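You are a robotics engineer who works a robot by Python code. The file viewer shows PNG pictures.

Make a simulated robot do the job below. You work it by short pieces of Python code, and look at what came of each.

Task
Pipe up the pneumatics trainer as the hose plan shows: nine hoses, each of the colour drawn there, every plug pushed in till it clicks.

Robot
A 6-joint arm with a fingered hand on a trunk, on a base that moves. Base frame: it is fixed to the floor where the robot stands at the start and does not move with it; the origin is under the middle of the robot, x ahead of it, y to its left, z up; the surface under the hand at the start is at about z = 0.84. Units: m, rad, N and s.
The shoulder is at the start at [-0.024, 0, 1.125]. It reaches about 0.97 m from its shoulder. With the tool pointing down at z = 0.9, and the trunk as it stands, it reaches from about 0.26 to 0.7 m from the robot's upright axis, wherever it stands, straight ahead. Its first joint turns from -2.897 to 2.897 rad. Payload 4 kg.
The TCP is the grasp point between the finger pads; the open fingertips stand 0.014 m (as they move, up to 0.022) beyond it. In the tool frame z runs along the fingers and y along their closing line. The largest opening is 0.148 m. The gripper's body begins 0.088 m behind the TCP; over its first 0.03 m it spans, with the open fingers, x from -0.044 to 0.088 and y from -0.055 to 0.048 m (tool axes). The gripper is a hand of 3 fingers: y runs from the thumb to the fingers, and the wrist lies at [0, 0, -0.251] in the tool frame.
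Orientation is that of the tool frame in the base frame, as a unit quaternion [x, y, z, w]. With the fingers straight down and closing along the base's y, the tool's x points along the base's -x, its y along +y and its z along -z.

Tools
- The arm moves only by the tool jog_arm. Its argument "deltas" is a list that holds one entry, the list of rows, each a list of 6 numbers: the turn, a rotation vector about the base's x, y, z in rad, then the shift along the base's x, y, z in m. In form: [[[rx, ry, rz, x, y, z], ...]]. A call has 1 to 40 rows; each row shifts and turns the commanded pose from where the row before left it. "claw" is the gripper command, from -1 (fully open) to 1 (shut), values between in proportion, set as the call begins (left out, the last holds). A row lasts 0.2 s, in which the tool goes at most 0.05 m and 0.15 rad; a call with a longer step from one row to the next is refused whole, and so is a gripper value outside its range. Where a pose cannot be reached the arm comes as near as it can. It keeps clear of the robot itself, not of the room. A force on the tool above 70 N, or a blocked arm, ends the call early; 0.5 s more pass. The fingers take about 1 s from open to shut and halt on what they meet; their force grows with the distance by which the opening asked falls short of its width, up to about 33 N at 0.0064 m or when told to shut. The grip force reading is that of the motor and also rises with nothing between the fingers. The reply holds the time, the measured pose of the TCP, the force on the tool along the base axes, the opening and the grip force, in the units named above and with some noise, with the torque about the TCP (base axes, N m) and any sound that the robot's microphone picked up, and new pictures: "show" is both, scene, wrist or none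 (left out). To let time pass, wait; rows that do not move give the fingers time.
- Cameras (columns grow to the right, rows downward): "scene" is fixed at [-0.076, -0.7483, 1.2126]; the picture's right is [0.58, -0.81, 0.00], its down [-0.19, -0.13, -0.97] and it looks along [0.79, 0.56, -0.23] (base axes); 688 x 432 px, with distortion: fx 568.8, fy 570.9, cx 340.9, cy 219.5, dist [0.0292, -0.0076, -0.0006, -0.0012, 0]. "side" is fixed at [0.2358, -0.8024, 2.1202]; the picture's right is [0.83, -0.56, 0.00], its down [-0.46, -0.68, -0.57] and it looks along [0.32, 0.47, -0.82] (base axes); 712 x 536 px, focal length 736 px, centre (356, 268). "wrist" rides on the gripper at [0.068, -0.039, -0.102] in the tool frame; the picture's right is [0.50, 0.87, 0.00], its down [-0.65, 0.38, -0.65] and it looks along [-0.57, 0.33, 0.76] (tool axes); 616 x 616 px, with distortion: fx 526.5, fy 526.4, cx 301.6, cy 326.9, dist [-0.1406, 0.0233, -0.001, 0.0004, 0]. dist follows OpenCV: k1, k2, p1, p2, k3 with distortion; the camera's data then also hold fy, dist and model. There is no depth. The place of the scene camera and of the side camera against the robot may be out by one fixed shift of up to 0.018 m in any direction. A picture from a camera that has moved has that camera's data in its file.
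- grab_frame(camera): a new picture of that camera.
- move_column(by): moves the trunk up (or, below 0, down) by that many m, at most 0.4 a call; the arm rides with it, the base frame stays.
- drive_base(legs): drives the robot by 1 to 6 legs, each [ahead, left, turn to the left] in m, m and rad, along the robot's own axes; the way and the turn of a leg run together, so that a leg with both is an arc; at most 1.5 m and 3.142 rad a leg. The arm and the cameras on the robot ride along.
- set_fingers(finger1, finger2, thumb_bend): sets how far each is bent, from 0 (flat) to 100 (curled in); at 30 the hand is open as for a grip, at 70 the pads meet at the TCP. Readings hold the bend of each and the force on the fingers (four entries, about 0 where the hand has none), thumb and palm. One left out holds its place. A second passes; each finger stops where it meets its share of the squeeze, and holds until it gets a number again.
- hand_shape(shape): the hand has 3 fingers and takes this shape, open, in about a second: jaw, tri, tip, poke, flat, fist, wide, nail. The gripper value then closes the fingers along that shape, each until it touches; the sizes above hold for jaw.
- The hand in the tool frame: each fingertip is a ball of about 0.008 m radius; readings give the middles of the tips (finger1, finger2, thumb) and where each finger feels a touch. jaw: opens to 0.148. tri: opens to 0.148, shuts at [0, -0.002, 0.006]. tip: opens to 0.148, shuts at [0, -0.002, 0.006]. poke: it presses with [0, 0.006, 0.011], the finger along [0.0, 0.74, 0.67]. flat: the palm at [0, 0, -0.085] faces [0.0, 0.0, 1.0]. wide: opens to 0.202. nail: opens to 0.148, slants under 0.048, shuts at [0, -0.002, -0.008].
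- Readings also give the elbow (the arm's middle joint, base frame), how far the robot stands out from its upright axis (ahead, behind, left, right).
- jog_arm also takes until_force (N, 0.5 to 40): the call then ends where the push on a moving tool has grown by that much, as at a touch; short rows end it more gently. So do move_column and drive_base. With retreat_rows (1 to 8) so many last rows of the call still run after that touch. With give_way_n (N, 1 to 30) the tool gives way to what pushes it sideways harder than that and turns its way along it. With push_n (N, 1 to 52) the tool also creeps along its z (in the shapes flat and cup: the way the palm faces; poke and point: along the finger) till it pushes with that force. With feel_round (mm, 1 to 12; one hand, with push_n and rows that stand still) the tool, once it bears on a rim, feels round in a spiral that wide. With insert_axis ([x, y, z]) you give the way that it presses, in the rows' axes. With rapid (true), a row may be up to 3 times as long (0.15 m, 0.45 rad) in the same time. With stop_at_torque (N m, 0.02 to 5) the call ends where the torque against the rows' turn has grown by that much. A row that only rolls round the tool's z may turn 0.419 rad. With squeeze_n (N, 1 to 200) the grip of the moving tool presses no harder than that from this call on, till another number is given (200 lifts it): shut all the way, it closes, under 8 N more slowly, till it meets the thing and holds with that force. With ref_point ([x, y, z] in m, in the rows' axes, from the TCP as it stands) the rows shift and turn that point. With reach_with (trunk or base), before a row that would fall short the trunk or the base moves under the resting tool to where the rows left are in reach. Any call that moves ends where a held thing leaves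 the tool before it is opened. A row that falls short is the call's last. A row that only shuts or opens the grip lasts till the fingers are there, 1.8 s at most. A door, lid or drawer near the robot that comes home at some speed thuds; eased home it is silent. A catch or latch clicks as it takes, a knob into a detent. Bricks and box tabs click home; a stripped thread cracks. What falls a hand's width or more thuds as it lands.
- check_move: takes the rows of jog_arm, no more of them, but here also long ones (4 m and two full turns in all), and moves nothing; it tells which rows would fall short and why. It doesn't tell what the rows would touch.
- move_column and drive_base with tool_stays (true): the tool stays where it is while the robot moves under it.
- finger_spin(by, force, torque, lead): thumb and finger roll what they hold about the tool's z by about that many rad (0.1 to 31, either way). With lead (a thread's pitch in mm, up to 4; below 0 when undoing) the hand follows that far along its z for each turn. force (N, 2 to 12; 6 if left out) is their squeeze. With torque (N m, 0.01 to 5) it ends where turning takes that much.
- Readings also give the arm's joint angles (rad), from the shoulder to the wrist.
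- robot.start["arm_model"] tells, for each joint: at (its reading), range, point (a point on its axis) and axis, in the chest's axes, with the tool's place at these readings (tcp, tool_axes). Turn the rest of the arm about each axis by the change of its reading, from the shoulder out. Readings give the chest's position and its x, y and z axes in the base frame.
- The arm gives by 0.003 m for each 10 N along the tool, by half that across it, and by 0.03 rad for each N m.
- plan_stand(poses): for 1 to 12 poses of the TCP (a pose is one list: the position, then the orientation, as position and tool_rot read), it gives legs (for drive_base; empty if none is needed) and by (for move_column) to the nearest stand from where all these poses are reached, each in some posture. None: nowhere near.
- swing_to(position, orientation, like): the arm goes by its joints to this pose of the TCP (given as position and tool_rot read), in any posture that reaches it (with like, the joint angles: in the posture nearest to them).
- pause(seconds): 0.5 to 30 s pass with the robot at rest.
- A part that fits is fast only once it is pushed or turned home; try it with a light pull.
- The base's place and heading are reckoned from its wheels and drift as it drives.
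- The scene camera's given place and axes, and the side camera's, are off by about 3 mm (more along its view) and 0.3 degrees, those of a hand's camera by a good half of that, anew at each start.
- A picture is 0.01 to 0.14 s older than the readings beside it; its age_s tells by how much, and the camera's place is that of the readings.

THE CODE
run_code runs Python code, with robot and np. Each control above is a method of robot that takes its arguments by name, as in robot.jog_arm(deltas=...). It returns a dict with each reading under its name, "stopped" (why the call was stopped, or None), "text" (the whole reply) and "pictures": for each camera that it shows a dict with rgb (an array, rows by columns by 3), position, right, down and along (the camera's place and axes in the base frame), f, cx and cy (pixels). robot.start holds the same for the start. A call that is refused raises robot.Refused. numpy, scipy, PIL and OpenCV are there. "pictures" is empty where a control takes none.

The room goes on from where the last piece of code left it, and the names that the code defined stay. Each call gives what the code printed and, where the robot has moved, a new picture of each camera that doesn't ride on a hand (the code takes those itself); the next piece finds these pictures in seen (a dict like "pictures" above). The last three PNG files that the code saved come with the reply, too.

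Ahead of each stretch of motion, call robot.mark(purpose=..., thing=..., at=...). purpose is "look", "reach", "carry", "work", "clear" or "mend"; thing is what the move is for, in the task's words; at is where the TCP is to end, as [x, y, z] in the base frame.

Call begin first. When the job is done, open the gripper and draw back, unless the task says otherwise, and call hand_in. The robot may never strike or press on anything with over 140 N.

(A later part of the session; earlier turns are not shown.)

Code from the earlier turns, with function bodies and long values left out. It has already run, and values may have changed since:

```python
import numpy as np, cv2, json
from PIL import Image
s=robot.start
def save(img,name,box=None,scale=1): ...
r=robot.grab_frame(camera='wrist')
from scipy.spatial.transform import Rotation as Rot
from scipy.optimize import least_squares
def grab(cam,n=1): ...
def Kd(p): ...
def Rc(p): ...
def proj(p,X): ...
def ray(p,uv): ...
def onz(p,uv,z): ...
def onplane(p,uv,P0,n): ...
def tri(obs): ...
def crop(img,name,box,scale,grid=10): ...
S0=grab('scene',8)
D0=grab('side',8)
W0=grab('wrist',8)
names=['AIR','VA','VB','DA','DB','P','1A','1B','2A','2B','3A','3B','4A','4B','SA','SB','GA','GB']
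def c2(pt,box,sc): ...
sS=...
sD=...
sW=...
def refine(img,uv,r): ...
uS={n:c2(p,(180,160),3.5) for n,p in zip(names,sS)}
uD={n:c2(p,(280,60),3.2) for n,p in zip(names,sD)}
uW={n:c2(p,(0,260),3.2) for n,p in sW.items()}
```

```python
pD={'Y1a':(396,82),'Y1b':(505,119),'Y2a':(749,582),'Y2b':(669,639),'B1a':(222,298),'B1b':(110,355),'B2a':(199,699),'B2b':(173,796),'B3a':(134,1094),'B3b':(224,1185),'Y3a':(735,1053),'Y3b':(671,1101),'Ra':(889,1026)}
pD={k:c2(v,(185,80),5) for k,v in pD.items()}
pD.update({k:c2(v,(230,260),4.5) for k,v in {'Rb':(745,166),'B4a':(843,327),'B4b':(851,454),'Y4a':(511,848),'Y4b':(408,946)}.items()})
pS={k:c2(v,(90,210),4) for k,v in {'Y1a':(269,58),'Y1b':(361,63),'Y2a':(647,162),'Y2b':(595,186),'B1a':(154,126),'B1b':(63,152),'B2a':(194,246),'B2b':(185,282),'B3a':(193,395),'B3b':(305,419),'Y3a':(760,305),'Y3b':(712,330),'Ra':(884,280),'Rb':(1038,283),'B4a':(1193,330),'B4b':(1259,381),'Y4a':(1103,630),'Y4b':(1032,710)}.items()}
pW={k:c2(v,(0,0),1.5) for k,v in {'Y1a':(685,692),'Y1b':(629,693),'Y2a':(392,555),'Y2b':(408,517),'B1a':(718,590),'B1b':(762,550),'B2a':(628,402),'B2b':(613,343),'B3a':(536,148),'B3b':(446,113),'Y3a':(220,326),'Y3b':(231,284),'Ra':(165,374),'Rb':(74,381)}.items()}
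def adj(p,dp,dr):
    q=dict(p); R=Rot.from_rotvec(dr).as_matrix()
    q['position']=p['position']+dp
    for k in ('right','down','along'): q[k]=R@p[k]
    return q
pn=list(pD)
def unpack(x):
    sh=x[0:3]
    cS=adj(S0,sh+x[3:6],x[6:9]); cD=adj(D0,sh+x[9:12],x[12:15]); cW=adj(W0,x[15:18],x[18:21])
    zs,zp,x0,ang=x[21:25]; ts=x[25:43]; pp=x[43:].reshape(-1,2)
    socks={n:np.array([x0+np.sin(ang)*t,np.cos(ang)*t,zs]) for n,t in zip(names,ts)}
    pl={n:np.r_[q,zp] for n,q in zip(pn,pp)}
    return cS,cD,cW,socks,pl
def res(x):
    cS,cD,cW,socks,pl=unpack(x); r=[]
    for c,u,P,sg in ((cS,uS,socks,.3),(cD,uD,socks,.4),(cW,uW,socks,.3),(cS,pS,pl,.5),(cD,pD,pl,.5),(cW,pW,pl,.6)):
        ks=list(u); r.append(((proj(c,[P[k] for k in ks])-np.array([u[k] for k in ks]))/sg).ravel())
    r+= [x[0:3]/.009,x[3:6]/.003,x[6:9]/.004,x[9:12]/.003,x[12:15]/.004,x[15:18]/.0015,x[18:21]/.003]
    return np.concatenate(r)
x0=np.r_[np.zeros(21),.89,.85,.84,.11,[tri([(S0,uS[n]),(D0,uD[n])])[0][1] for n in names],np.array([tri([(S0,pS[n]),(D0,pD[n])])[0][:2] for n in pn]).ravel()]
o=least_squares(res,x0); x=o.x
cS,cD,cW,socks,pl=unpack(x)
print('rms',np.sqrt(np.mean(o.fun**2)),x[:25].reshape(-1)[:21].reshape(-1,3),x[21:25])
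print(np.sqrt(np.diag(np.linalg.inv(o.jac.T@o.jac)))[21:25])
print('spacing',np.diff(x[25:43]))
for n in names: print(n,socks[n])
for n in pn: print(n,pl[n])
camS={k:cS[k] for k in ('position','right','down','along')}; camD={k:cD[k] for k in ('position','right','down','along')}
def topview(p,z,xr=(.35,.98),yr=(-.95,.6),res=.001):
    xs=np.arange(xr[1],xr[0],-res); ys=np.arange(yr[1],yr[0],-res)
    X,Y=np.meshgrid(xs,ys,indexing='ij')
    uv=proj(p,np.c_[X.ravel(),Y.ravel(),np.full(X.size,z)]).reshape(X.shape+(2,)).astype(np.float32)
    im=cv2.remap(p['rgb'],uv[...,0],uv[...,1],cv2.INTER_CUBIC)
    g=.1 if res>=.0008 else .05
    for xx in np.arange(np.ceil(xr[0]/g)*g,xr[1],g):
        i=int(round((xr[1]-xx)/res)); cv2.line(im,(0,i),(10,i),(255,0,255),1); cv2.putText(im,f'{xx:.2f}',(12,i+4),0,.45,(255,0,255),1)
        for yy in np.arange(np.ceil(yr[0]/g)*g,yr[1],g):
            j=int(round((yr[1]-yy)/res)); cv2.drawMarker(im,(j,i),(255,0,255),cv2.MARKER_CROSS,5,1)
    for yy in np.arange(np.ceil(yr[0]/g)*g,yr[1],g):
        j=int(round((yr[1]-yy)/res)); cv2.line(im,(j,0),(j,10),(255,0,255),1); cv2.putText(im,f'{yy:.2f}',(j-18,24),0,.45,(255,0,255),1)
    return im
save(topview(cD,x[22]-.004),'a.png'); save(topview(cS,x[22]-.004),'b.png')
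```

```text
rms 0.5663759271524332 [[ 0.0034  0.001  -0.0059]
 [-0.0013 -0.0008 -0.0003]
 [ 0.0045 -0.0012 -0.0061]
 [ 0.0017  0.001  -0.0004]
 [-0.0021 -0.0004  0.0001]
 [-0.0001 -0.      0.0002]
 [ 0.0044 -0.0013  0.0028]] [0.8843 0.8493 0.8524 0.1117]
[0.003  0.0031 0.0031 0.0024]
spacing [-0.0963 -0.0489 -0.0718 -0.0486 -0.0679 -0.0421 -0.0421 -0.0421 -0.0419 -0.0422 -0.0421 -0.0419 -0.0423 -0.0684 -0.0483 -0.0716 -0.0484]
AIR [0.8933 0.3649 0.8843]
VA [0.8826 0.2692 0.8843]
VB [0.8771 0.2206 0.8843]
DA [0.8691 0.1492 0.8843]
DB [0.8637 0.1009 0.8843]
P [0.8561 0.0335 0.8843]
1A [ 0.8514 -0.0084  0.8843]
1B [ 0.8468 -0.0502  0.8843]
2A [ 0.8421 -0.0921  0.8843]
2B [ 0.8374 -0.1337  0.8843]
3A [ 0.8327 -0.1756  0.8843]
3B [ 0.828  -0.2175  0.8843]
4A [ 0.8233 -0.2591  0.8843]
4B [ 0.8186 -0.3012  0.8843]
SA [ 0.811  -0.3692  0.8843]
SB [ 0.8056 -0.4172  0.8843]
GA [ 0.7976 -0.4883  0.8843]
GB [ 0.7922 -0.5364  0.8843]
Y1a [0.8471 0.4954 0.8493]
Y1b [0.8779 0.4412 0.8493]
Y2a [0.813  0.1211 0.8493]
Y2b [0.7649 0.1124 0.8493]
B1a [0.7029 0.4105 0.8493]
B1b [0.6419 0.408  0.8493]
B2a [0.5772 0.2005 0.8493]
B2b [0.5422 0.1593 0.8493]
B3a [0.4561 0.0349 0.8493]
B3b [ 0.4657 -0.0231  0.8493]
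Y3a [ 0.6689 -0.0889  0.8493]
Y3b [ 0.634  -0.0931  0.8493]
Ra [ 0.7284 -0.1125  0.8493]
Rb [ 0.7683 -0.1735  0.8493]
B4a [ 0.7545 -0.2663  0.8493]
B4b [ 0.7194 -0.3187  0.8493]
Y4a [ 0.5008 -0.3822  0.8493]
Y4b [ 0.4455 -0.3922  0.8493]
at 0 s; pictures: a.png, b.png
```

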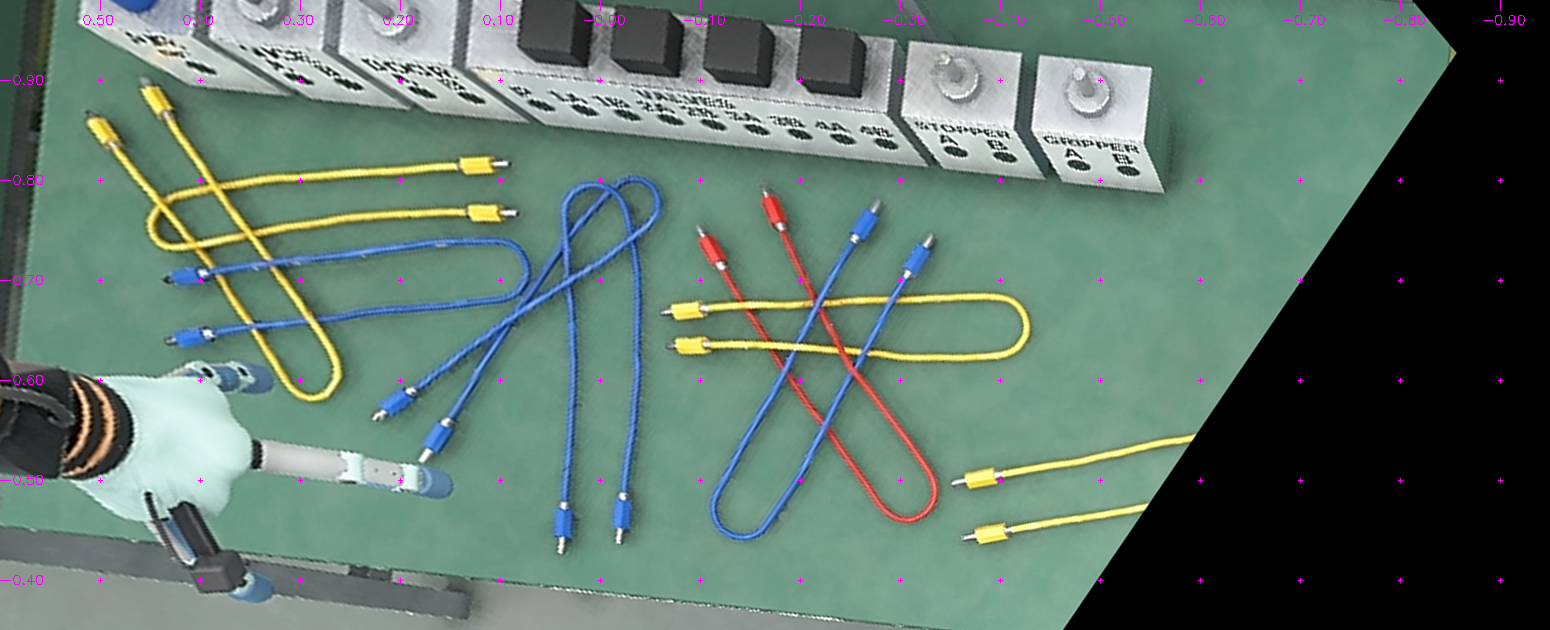

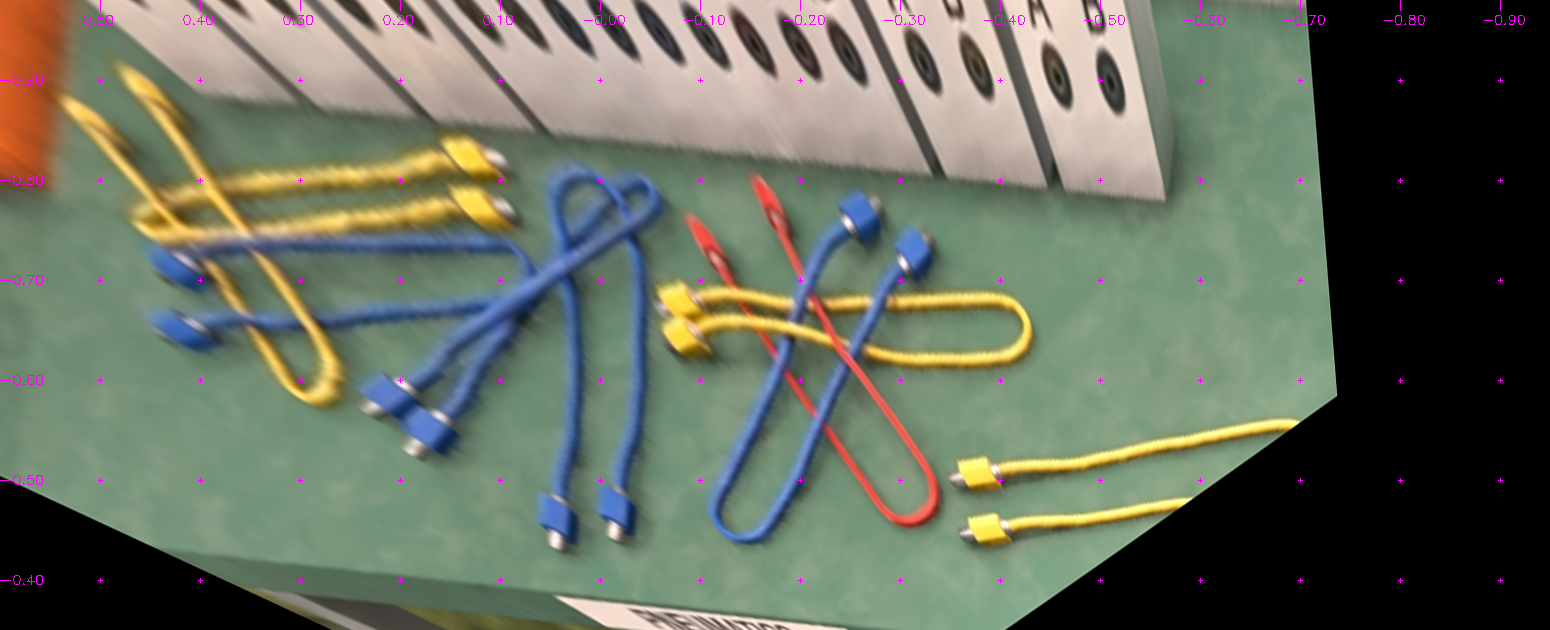

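```python
ang=x[24]; N=np.array([np.cos(ang),-np.sin(ang),0]); Lf=np.array([np.sin(ang),np.cos(ang),0]); Z=np.array([0,0,1.])
def pan(X): d=np.array(X)-socks['P']; return np.array([d@N,d@Lf,X[2]])
pts={'G top front right':((1379,358),(847,1153)),'G bottom front right':((1356,595),(808,1226)),'G top back right':((1434,325),(950,1093)),'V top front right':((897,265),(603,812)),'V bot front right':((891,467),(583,902)),'board bottom right':((1098,168),(807,775))}
for k,(a,b) in pts.items():
    X,e=tri([(cS,c2(a,(180,160),3.5)),(cD,c2(b,(280,60),3.2))]); print(k,X,pan(X),e)
X,e=tri([(cS,np.array([504,35])),(cD,c2((935,428),(280,60),3.2))]); print('board top right',X,pan(X),e)
for z in (0,.2,.4,.6): print('knee',z,onz(cD,[(112,468),(108,520)],z))
for z in (.9,1.1,1.3): print('trunk',z,onz(cD,[(46,430)],z))
print('edge',onz(cD,[(275,536),(190,340),(104,131)],.841))
def quat(R): return Rot.from_matrix(R).as_quat()
def toolR(yaw,tilt,cam_rear=True):
    d=np.array([np.cos(yaw),np.sin(yaw),0]); z=np.sin(tilt)*d-np.cos(tilt)*Z
    f=np.cos(tilt)*d+np.sin(tilt)*Z
    xx=-f if cam_rear else f
    return np.c_[xx,np.cross(z,xx),z]
for tilt in (.4,.7):
    R=toolR(-ang,tilt)
    for grp in (['AIR','GB'],['AIR','4B'],['P','GB'],['1A'],['AIR'],['GB']):
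        poses=[list(socks[n]-.016*N)+list(quat(R)) for n in grp]
        try:
            r=robot.plan_stand(poses=poses); print(tilt,grp,r['text'])
        except Exception as e: print(e)
crop(D0['rgb'],'a.png',(80,60,240,270),5); crop(S0['rgb'],'b.png',(30,0,200,90),7); crop(D0['rgb'],'c.png',(0,360,200,536),5)
```

```text
G top front right [ 0.788  -0.5649  0.9501] [-0.001  -0.6022  0.9501] [array([0.3, 0.1]), array([-0.2, -0.2])]
G bottom front right [ 0.7909 -0.5635  0.8411] [ 0.0017 -0.6005  0.8411] [array([0.1, 0. ]), array([-0., -0.])]
G top back right [ 0.8579 -0.571   0.9488] [ 0.0691 -0.6005  0.9488] [array([-0.2, -0. ]), array([0.1, 0.1])]
V top front right [ 0.8158 -0.3281  0.9491] [ 0.0002 -0.3638  0.9491] [array([0.6, 0.1]), array([-0.5, -0.3])]
V bot front right [ 0.8176 -0.3279  0.8412] [ 0.002  -0.3634  0.8412] [array([0.5, 0.1]), array([-0.4, -0.3])]
board bottom right [ 0.9062 -0.3935  0.9913] [ 0.0973 -0.4187  0.9913] [array([-0.8, -0.2]), array([0.7, 0.5])]
board top right [ 0.9085 -0.3926  1.2866] [ 0.0995 -0.4176  1.2866] [array([-1. , -0.2]), array([1. , 0.6])]
knee 0 [[0.0798 0.2312 0.    ]
 [0.0091 0.097  0.    ]]
knee 0.2 [[0.095  0.1336 0.2   ]
 [0.031  0.0121 0.2   ]]
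knee 0.4 [[ 0.1103  0.036   0.4   ]
 [ 0.053  -0.0728  0.4   ]]
knee 0.6 [[ 0.1255 -0.0616  0.6   ]
 [ 0.0749 -0.1577  0.6   ]]
trunk 0.9 [[ 0.0811 -0.0798  0.9   ]]
trunk 1.1 [[ 0.1074 -0.1986  1.1   ]]
trunk 1.3 [[ 0.1337 -0.3173  1.3   ]]
edge [[ 0.3225 -0.443   0.841 ]
 [ 0.3766 -0.0241  0.841 ]
 [ 0.4691  0.6137  0.841 ]]
0.4 ['AIR', 'GB'] legs: [[0.45, -0.075, 0.0]]
by: -0.2
0.4 ['AIR', '4B'] legs: [[0.3, 0.075, 0.0]]
by: 0.0
0.4 ['P', 'GB'] legs: [[0.3, -0.15, 0.0]]
by: -0.1
0.4 ['1A'] legs: [[0.225, 0.0, 0.0]]
by: 0.0
0.4 ['AIR'] legs: [[0.3, 0.15, 0.0]]
by: 0.0
0.4 ['GB'] legs: [[0.225, -0.225, 0.0]]
by: 0.0
0.7 ['AIR', 'GB'] legs: [[0.45, 0.0, 0.0]]
by: -0.2
0.7 ['AIR', '4B'] legs: [[0.3, 0.075, 0.0]]
by: 0.0
0.7 ['P', 'GB'] legs: [[0.225, -0.15, 0.0]]
by: 0.0
0.7 ['1A'] legs: [[0.15, 0.0, 0.0]]
by: 0.0
0.7 ['AIR'] legs: [[0.225, 0.15, 0.0]]
by: 0.0
0.7 ['GB'] legs: [[0.225, -0.15, 0.0]]
by: 0.0
at 0 s; pictures: scene, side, a.png, b.png, c.png
```

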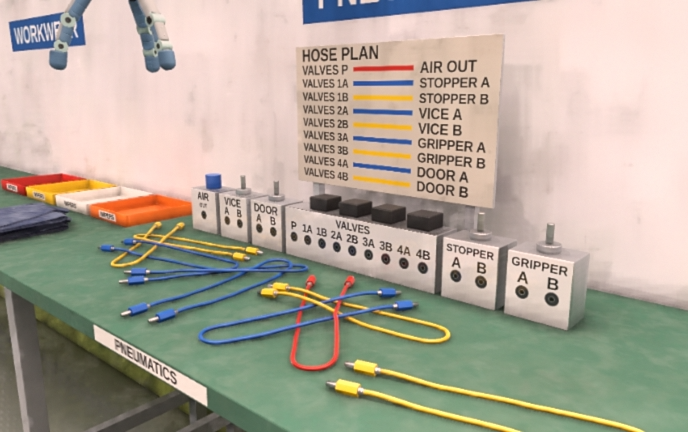

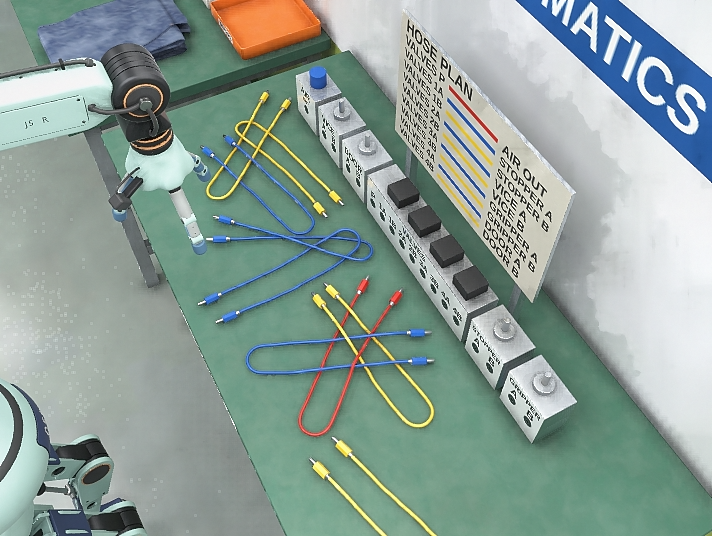

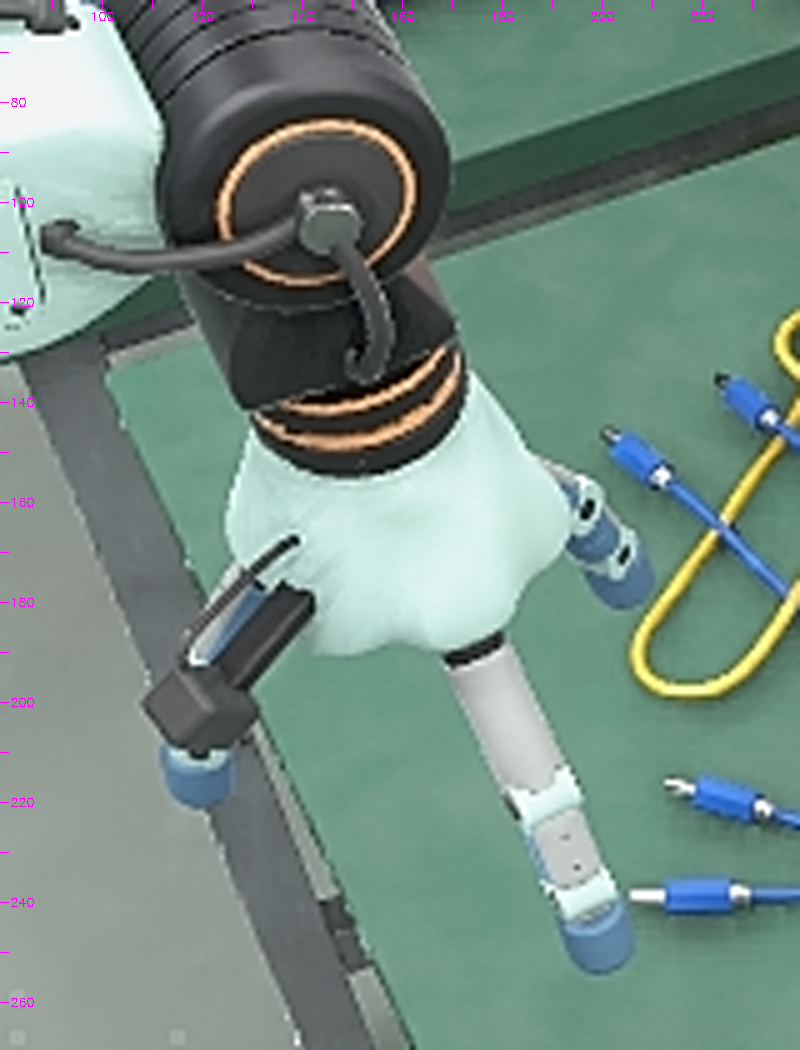

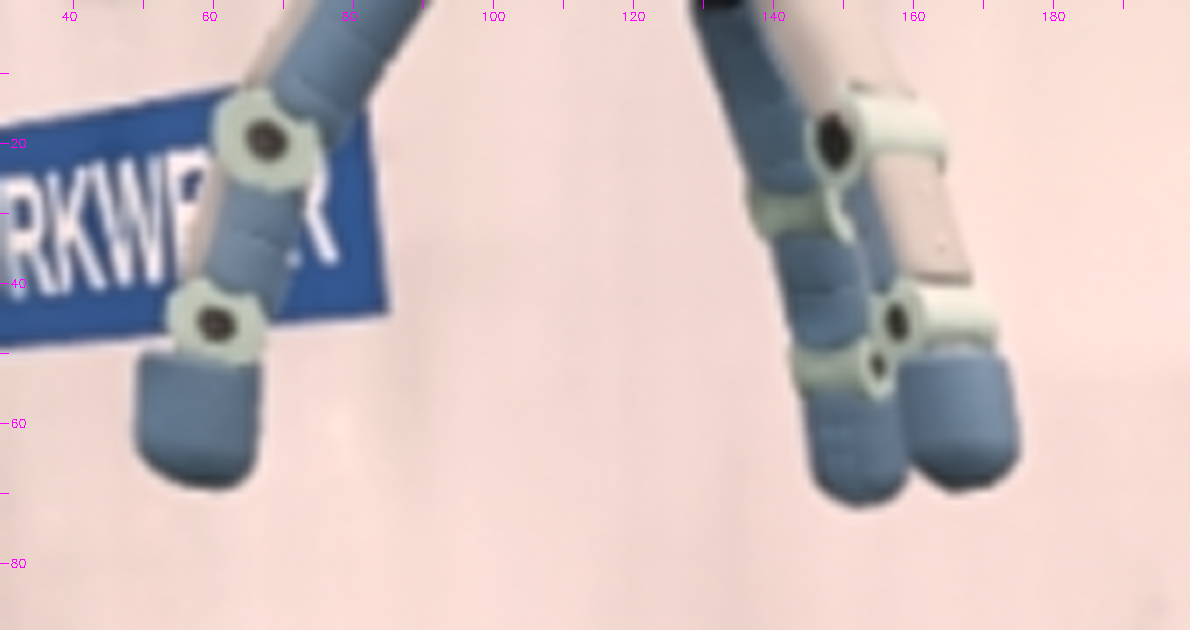

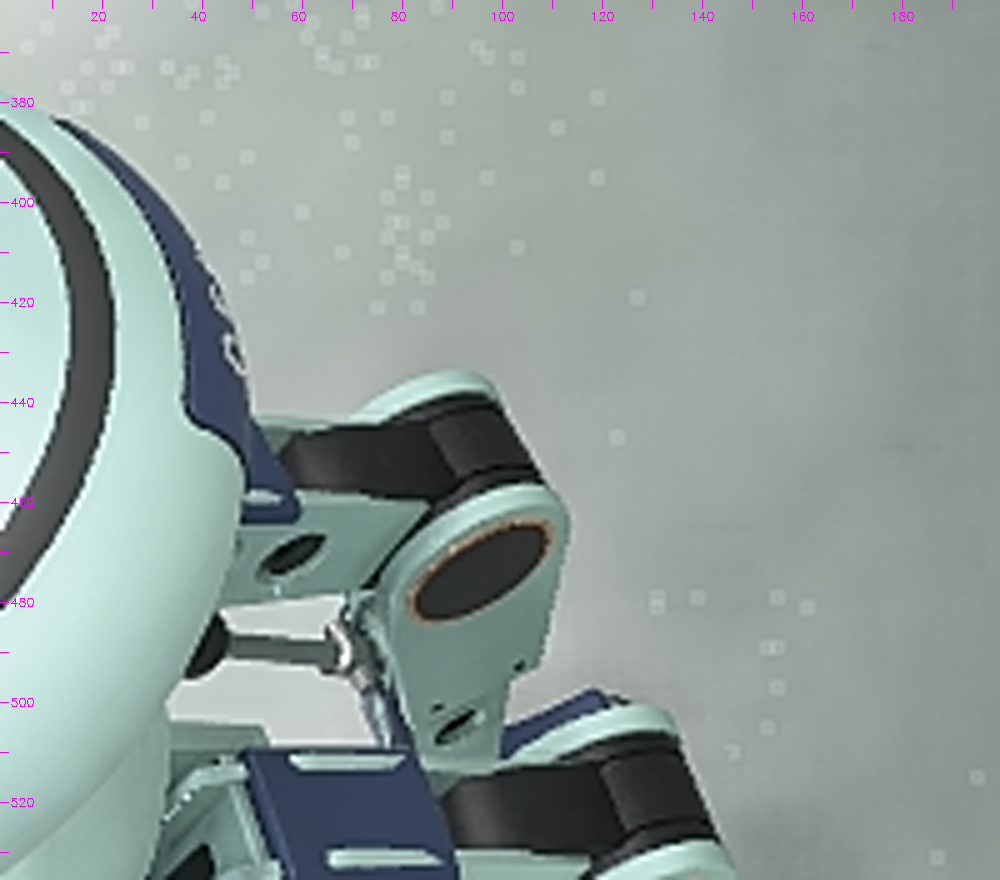

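```python
ZT=0.841
st=dict(robot.start)
def upd(r):
    global st
    st=r; return r
def P(): return np.array(st['position'])
def RR(): return Rot.from_quat(st['tool_rot']).as_matrix()
def brief(r=None,keys=('clock','position','wrist_force','moment','finger_gap','gripper_force','bend','finger forces','fingertips','joint angles')):
    r=r or st
    print('stopped:',r.get('stopped'),'|',' | '.join(f'{k}: {r[k]}' for k in keys if k in r))
    ex=[l for l in r['text'].split('\n') if not any(l.startswith(k) for k in ('clock','position','tool_rot','wrist_force','moment','finger_gap','gripper_force','shape','bend','finger forces','fingertips','joint angles','elbow','trunk travel','robot x','stands out','chest'))]
    if ex: print('  >>',ex)
robot.mark(purpose='reach',thing='yellow hose, first plug',at=[0.59,-0.286,1.238])
r=upd(robot.drive_base(legs=[[0.17,-0.24,0.0]]))
print(r['text'])
W1=grab('wrist',4)
im=W1['rgb'].copy()
for n in names:
    u=proj(W1,socks[n])[0]
    if 0<u[0]<616 and 0<u[1]<616: cv2.drawMarker(im,tuple(np.round(u).astype(int)),(255,0,255),cv2.MARKER_CROSS,5,1)
save(im,'w.png',scale=2)
```

```text
clock: 2.8
position: [0.5905, -0.2816, 1.2379]
tool_rot: [-0.003, 1.0, 0.0, 0.001]
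wrist_force: [0.4, 1.0, 0.2]
moment: [-0.01, -0.02, 0.02]
finger_gap: 0.148
gripper_force: 0.0
shape: jaw
bend: [30.0, 30.0, 30.0]
finger forces: [0.0, 0.0, 0.0, 0.0, 0.1, 0.0]
fingertips: [[0.0709, 0.0411, 0.0061], [-0.0709, 0.0408, 0.006], [0.0, -0.0825, 0.0058]]
joint angles: [0.115, 0.033, 0.0, 1.515, 0.016, 1.461, -1.688]
elbow: [0.2422, -0.2415, 1.486]
trunk travel left (down, up): [-0.275, 0.042]
robot x, y, heading: [0.1705, -0.2424, 0.005]
stands out: [0.502, 0.278, 0.358, 0.26]
chest position: [0.1169, -0.2387, 1.1288]
chest axes: [[0.9913, 0.0042, -0.1318], [-0.0043, 1.0, -0.0007], [0.1318, 0.0013, 0.9913]]
at 3 s; pictures: scene, side, w.png
```

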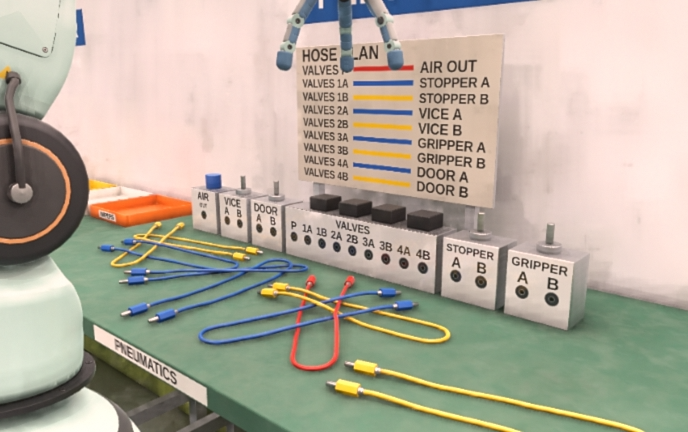

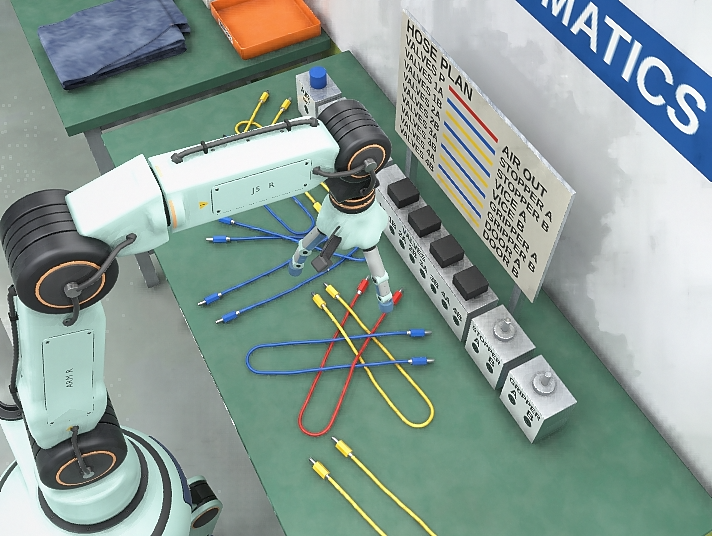

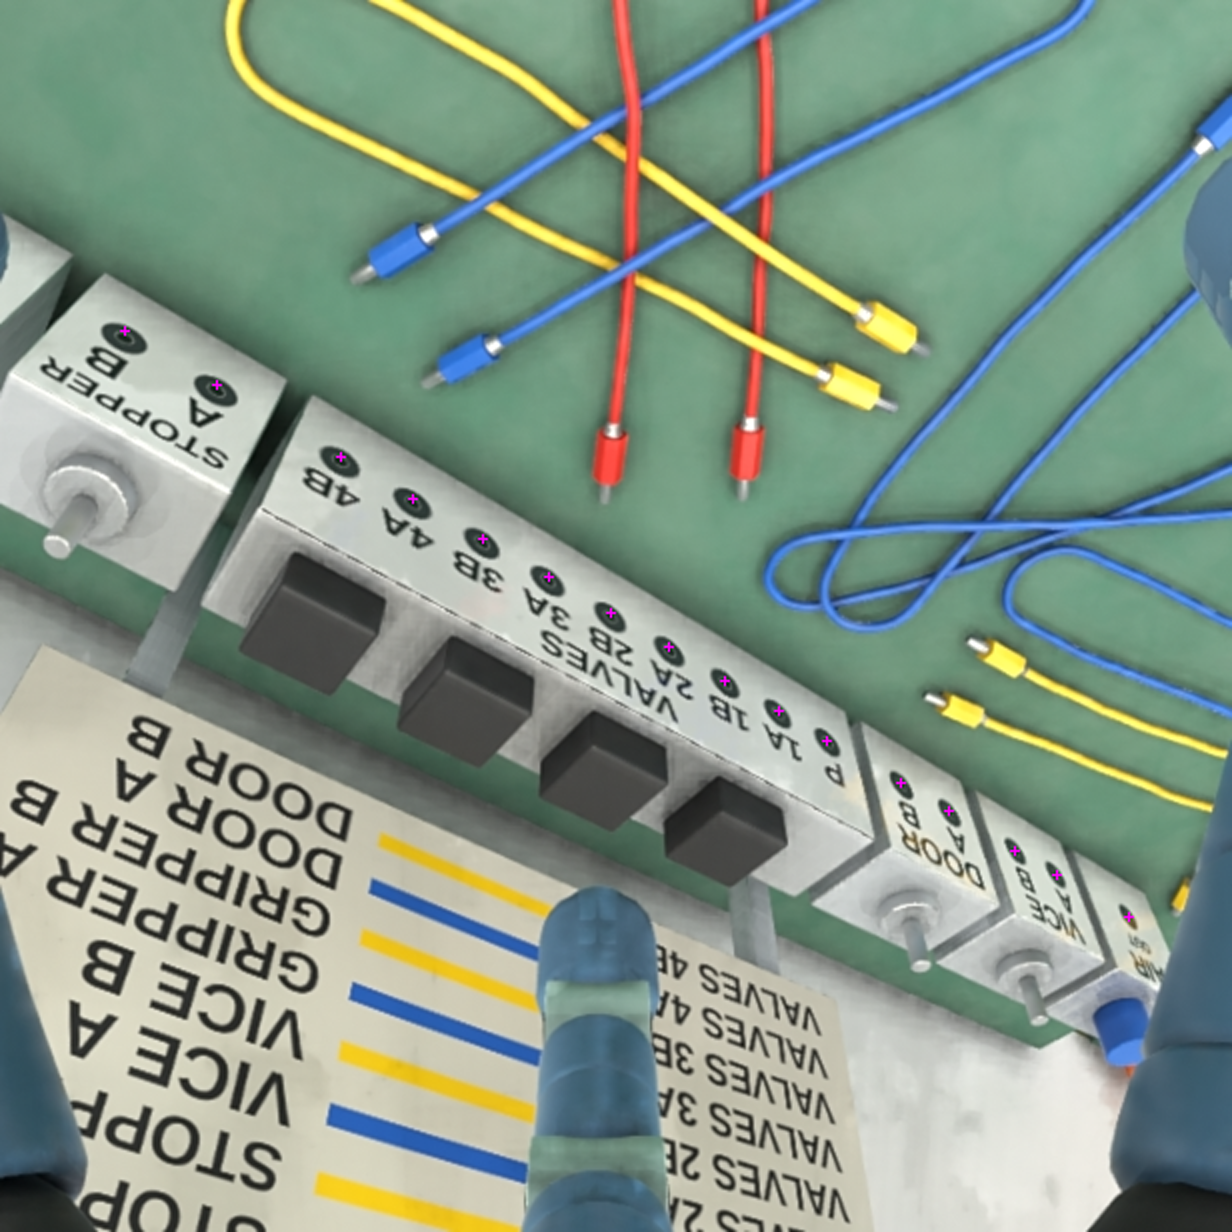

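```python
for nm,pts in {'Rb':[(604,501),(607,484),(613,436),(614,424),(595,460),(627,462)],'B4a':[(424,384),(441,374),(487,349),(499,343)],'Y3a':[(896,407),(879,399),(829,378),(818,374),(848,400),(860,372)]}.items():
    Q=onz(W1,np.array(pts)/2-.25,ZT+.008); print(nm,np.linalg.norm(np.diff(Q,axis=0),axis=1))
from scipy.spatial.transform import Slerp
from scipy.interpolate import CubicSpline, PchipInterpolator
def handR(yaw,tilt):
    d=np.array([np.cos(yaw),np.sin(yaw),0]); z=np.sin(tilt)*d-np.cos(tilt)*Z; y=np.cos(tilt)*d+np.sin(tilt)*Z
    return np.c_[np.cross(y,z),y,z]
def mkrows(ps,Rs):
    return [list(map(float,np.r_[Rot.from_matrix(Rs[i+1]@Rs[i].T).as_rotvec(),ps[i+1]-ps[i]])) for i in range(len(ps)-1)]
def path(way,v=.04,w=.13,p0=None,R0=None,ease=2):
    """way: list of (pos,R); smooth curve through them, eased at both ends"""
    ps=[P() if p0 is None else p0]+[np.array(a,float) for a,_ in way]; Rs=[RR() if R0 is None else R0]
    for _,b in way: Rs.append(Rs[-1] if b is None else b)
    seg=[max(np.linalg.norm(ps[i+1]-ps[i])/v,Rot.from_matrix(Rs[i+1]@Rs[i].T).magnitude()/w,1e-3) for i in range(len(way))]
    T=np.r_[0,np.cumsum(seg)]
    f=PchipInterpolator(T,np.array(ps)) if len(way)>1 else (lambda t: ps[0]+np.outer(np.atleast_1d(t)/T[-1],ps[1]-ps[0]))
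    sl=Slerp(T,Rot.from_matrix(np.array(Rs)))
    tt=np.linspace(0,T[-1],400); pp=f(tt); rr=sl(np.clip(tt,0,T[-1]))
    ds=np.maximum(np.linalg.norm(np.diff(pp,axis=0),axis=1)/v,(rr[1:]*rr[:-1].inv()).magnitude()/w)+1e-9
    s=np.r_[0,np.cumsum(ds)]
    n=1
    while True:
        k=np.arange(n)+.5; sp=np.minimum(1,np.minimum(k,n-k)/ease) if ease else np.ones(n)
        if sp.sum()>=s[-1]: break
        n+=1
    u=np.r_[0,np.cumsum(sp)]/sp.sum()*s[-1]; t=np.clip(np.interp(u,s,tt),0,T[-1])
    return mkrows(f(t),sl(t).as_matrix())
def go(way,v=.04,w=.13,check=False,ease=2,**kw):
    rows=path(way,v,w,ease=ease)
    if check:
        print(len(rows),'rows',robot.check_move(deltas=[rows[:40]])['text']); return
    for i in range(0,len(rows),40):
        r=upd(robot.jog_arm(deltas=[rows[i:i+40]],**kw))
        if r['stopped']: break
    return r
Q=onz(cD,[c2(q,(230,260),4.5) for q in [(460,798),(547,880),(362,892),(442,978)]],ZT+.008)
yaw=np.arctan2(*(Q[0]-Q[1])[1::-1]); print(Q,np.degrees(yaw))
Rh=handR(yaw,np.radians(10)); tgt=pl['Y4a']+[0,-.02,.09]
go([(tgt,Rh)],check=True)
```

```text
Rb [0.011  0.0297 0.0071 0.0239 0.0172]
B4a [0.0108 0.0278 0.007 ]
Y3a [0.0107 0.03   0.0063 0.0226 0.0164]
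[[ 0.4958 -0.3529  0.849 ]
 [ 0.5055 -0.4008  0.849 ]
 [ 0.4425 -0.3637  0.849 ]
 [ 0.4497 -0.4105  0.849 ]] 101.46033120884134
11 rows every row is in reach
fingertips at the last pose, as now bent (base frame): [[0.423, -0.377, 0.941], [0.563, -0.349, 0.94], [0.517, -0.482, 0.919]]
at 3 s; pictures: scene, side
```

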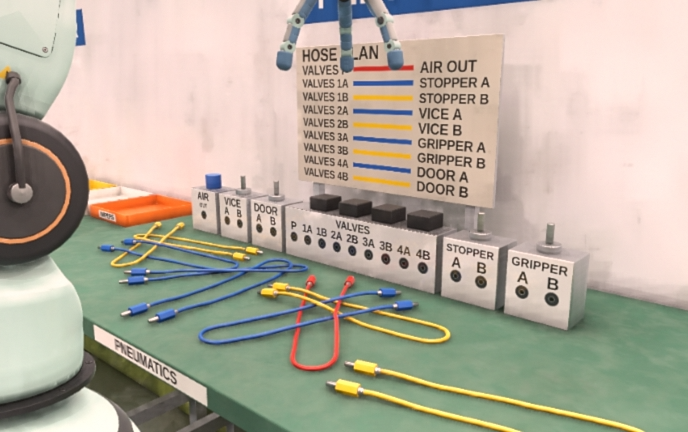

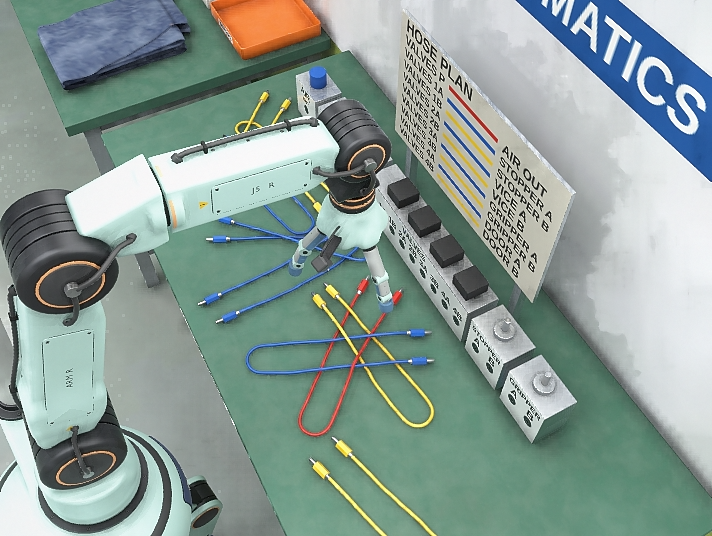

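```python
robot.mark(purpose='reach',thing='yellow hose, first plug',at=list(map(float,tgt)))
go([(tgt,Rh)],claw=0.4); brief()
W2=grab('wrist',4); S=grab('scene',4)
save(W2['rgb'],'w.png',scale=2)
crop(S['rgb'],'a.png',(280,140,520,432),4)
```

```text
stopped: None | clock: 5.5 | position: [0.5007, -0.4038, 0.939] | wrist_force: [-0.6, -0.3, -0.6] | moment: [0.0, 0.01, 0.02] | finger_gap: 0.0442 | gripper_force: 0.2 | bend: [58.0, 58.0, 58.0] | finger forces: [0.1, 0.0, 0.1, 0.1, 0.0, 0.1] | fingertips: [[0.0258, 0.0148, 0.0068], [-0.0261, 0.0144, 0.0057], [-0.0007, -0.0303, 0.0051]] | joint angles: [0.538, 0.319, 0.0, 2.107, 0.295, 0.742, -2.532]
  >> ["joints allow a turn about the tool's z of: [5.411, -0.349]"]
at 5 s; pictures: scene, side, w.png, a.png
```

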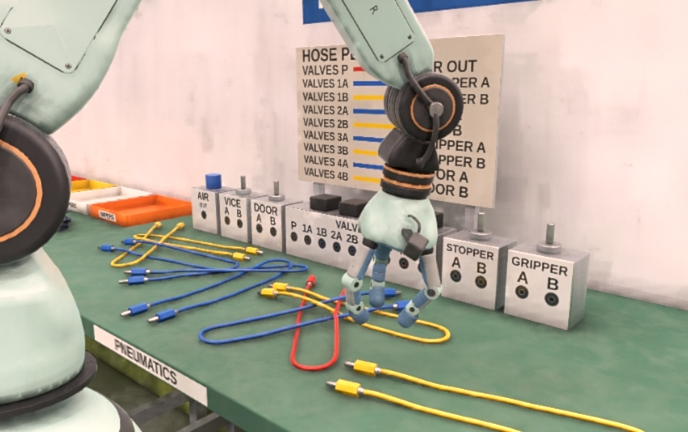

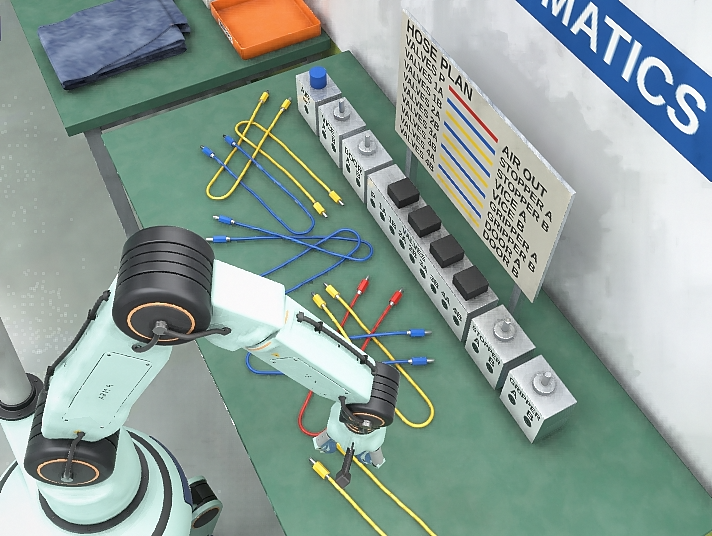

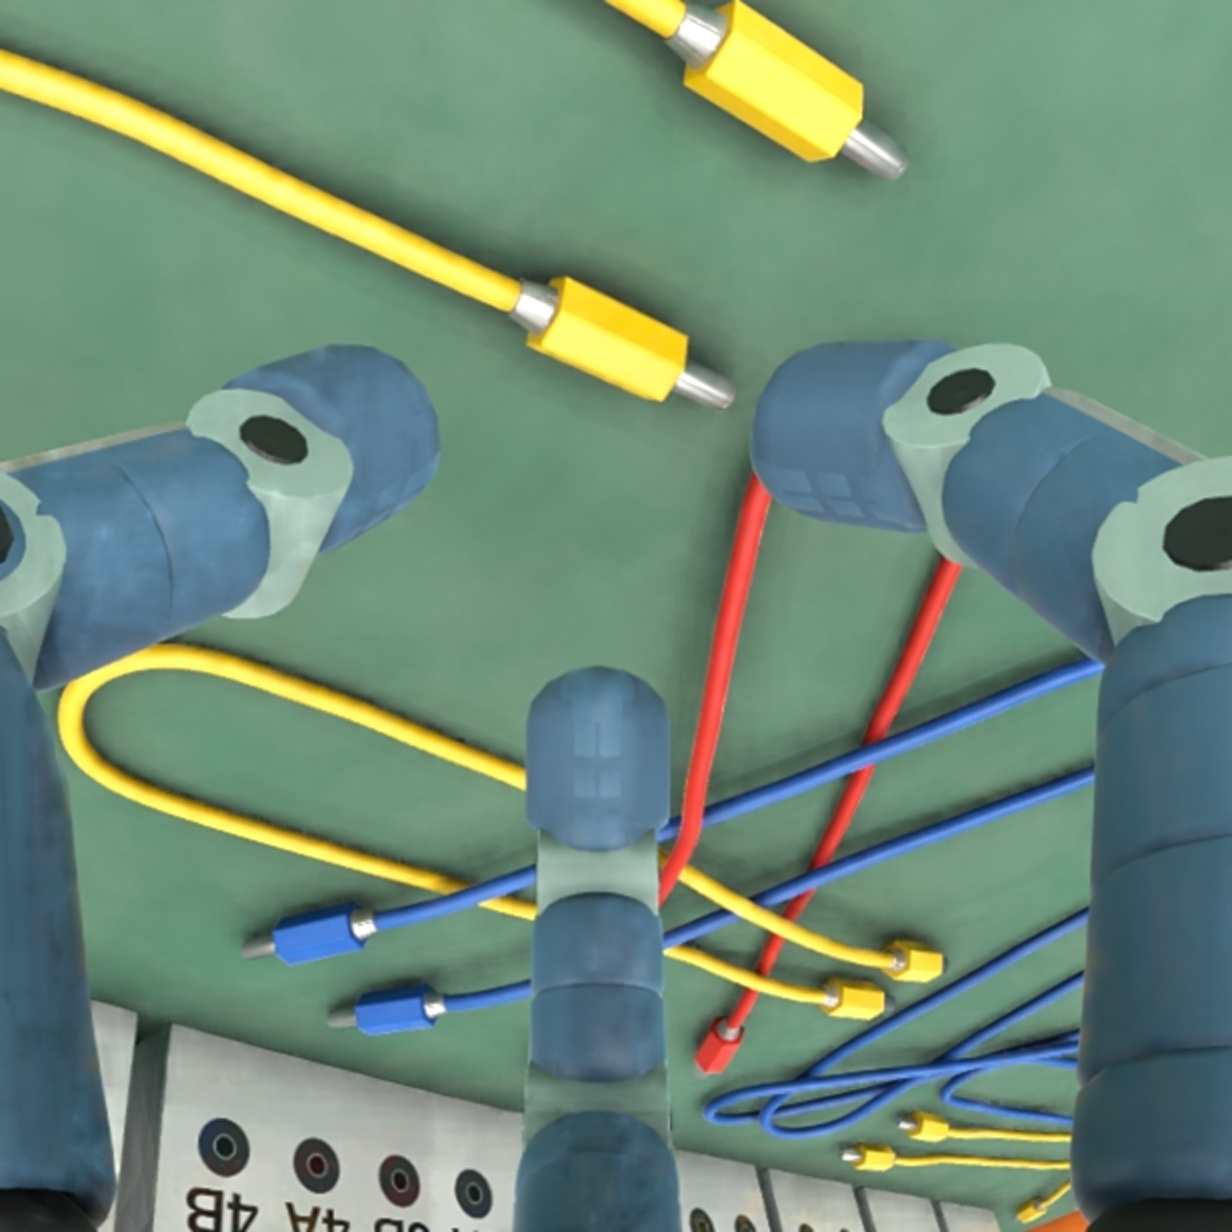

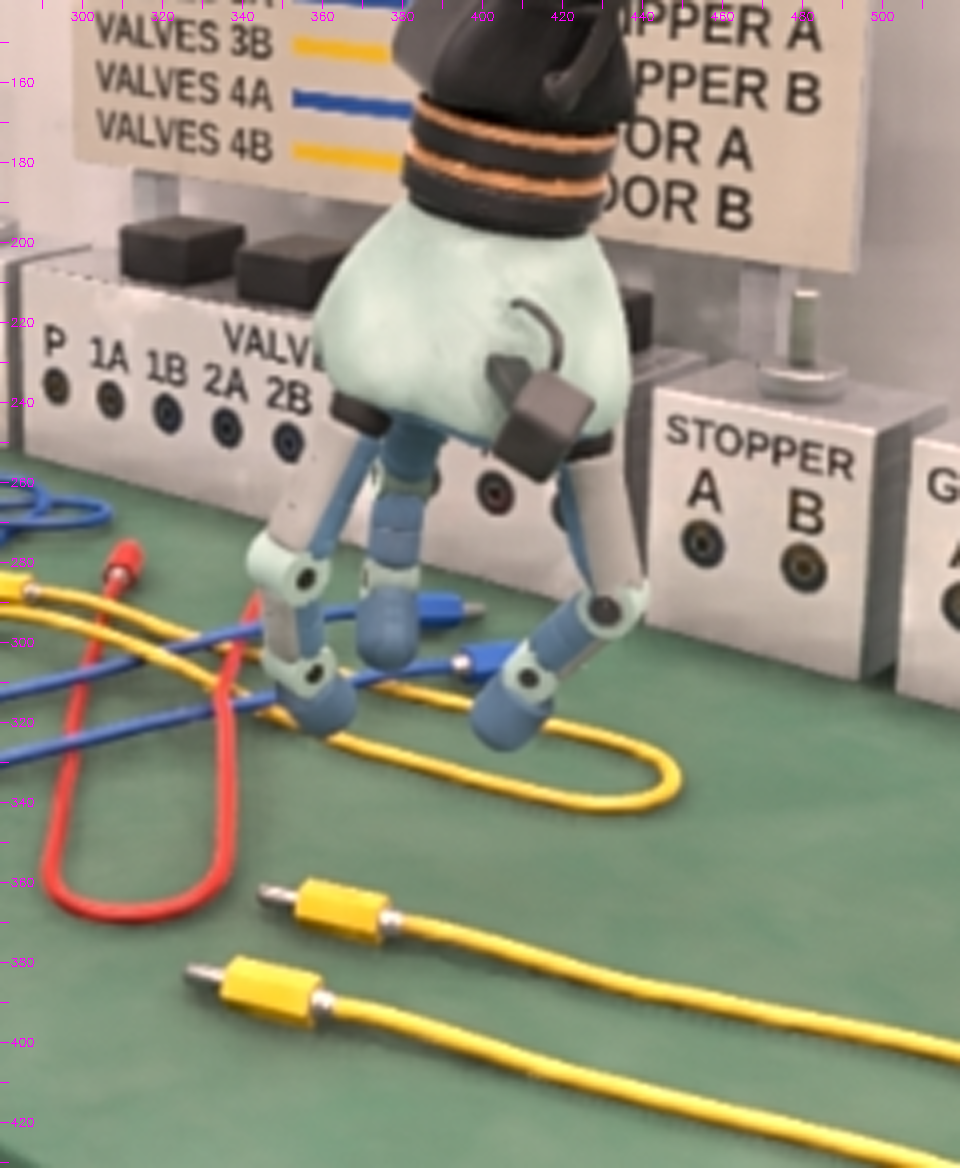

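```python
upd(robot.set_fingers(thumb_bend=100)); brief()
W=grab('wrist',2); S=grab('scene',4)
save(W['rgb'],'w.png',scale=1.5)
crop(S['rgb'],'a.png',(320,190,470,345),6)
```

```text
stopped: None | clock: 6.7 | position: [0.5008, -0.4038, 0.9393] | wrist_force: [0.9, 0.2, -0.5] | moment: [-0.02, 0.0, 0.02] | finger_gap: 0.0371 | gripper_force: 0.0 | bend: [58.0, 58.0, 100.0] | finger forces: [0.0, 0.1, 0.0, 0.0, 0.1, 0.0] | fingertips: [[0.0258, 0.0148, 0.0068], [-0.0261, 0.0144, 0.0057], [-0.0005, 0.0275, -0.0375]] | joint angles: [0.538, 0.319, 0.0, 2.107, 0.293, 0.742, -2.531]
  >> ['mean force: [-0.16, 0.38, -0.18]']
at 7 s; pictures: scene, side, w.png, a.png
```

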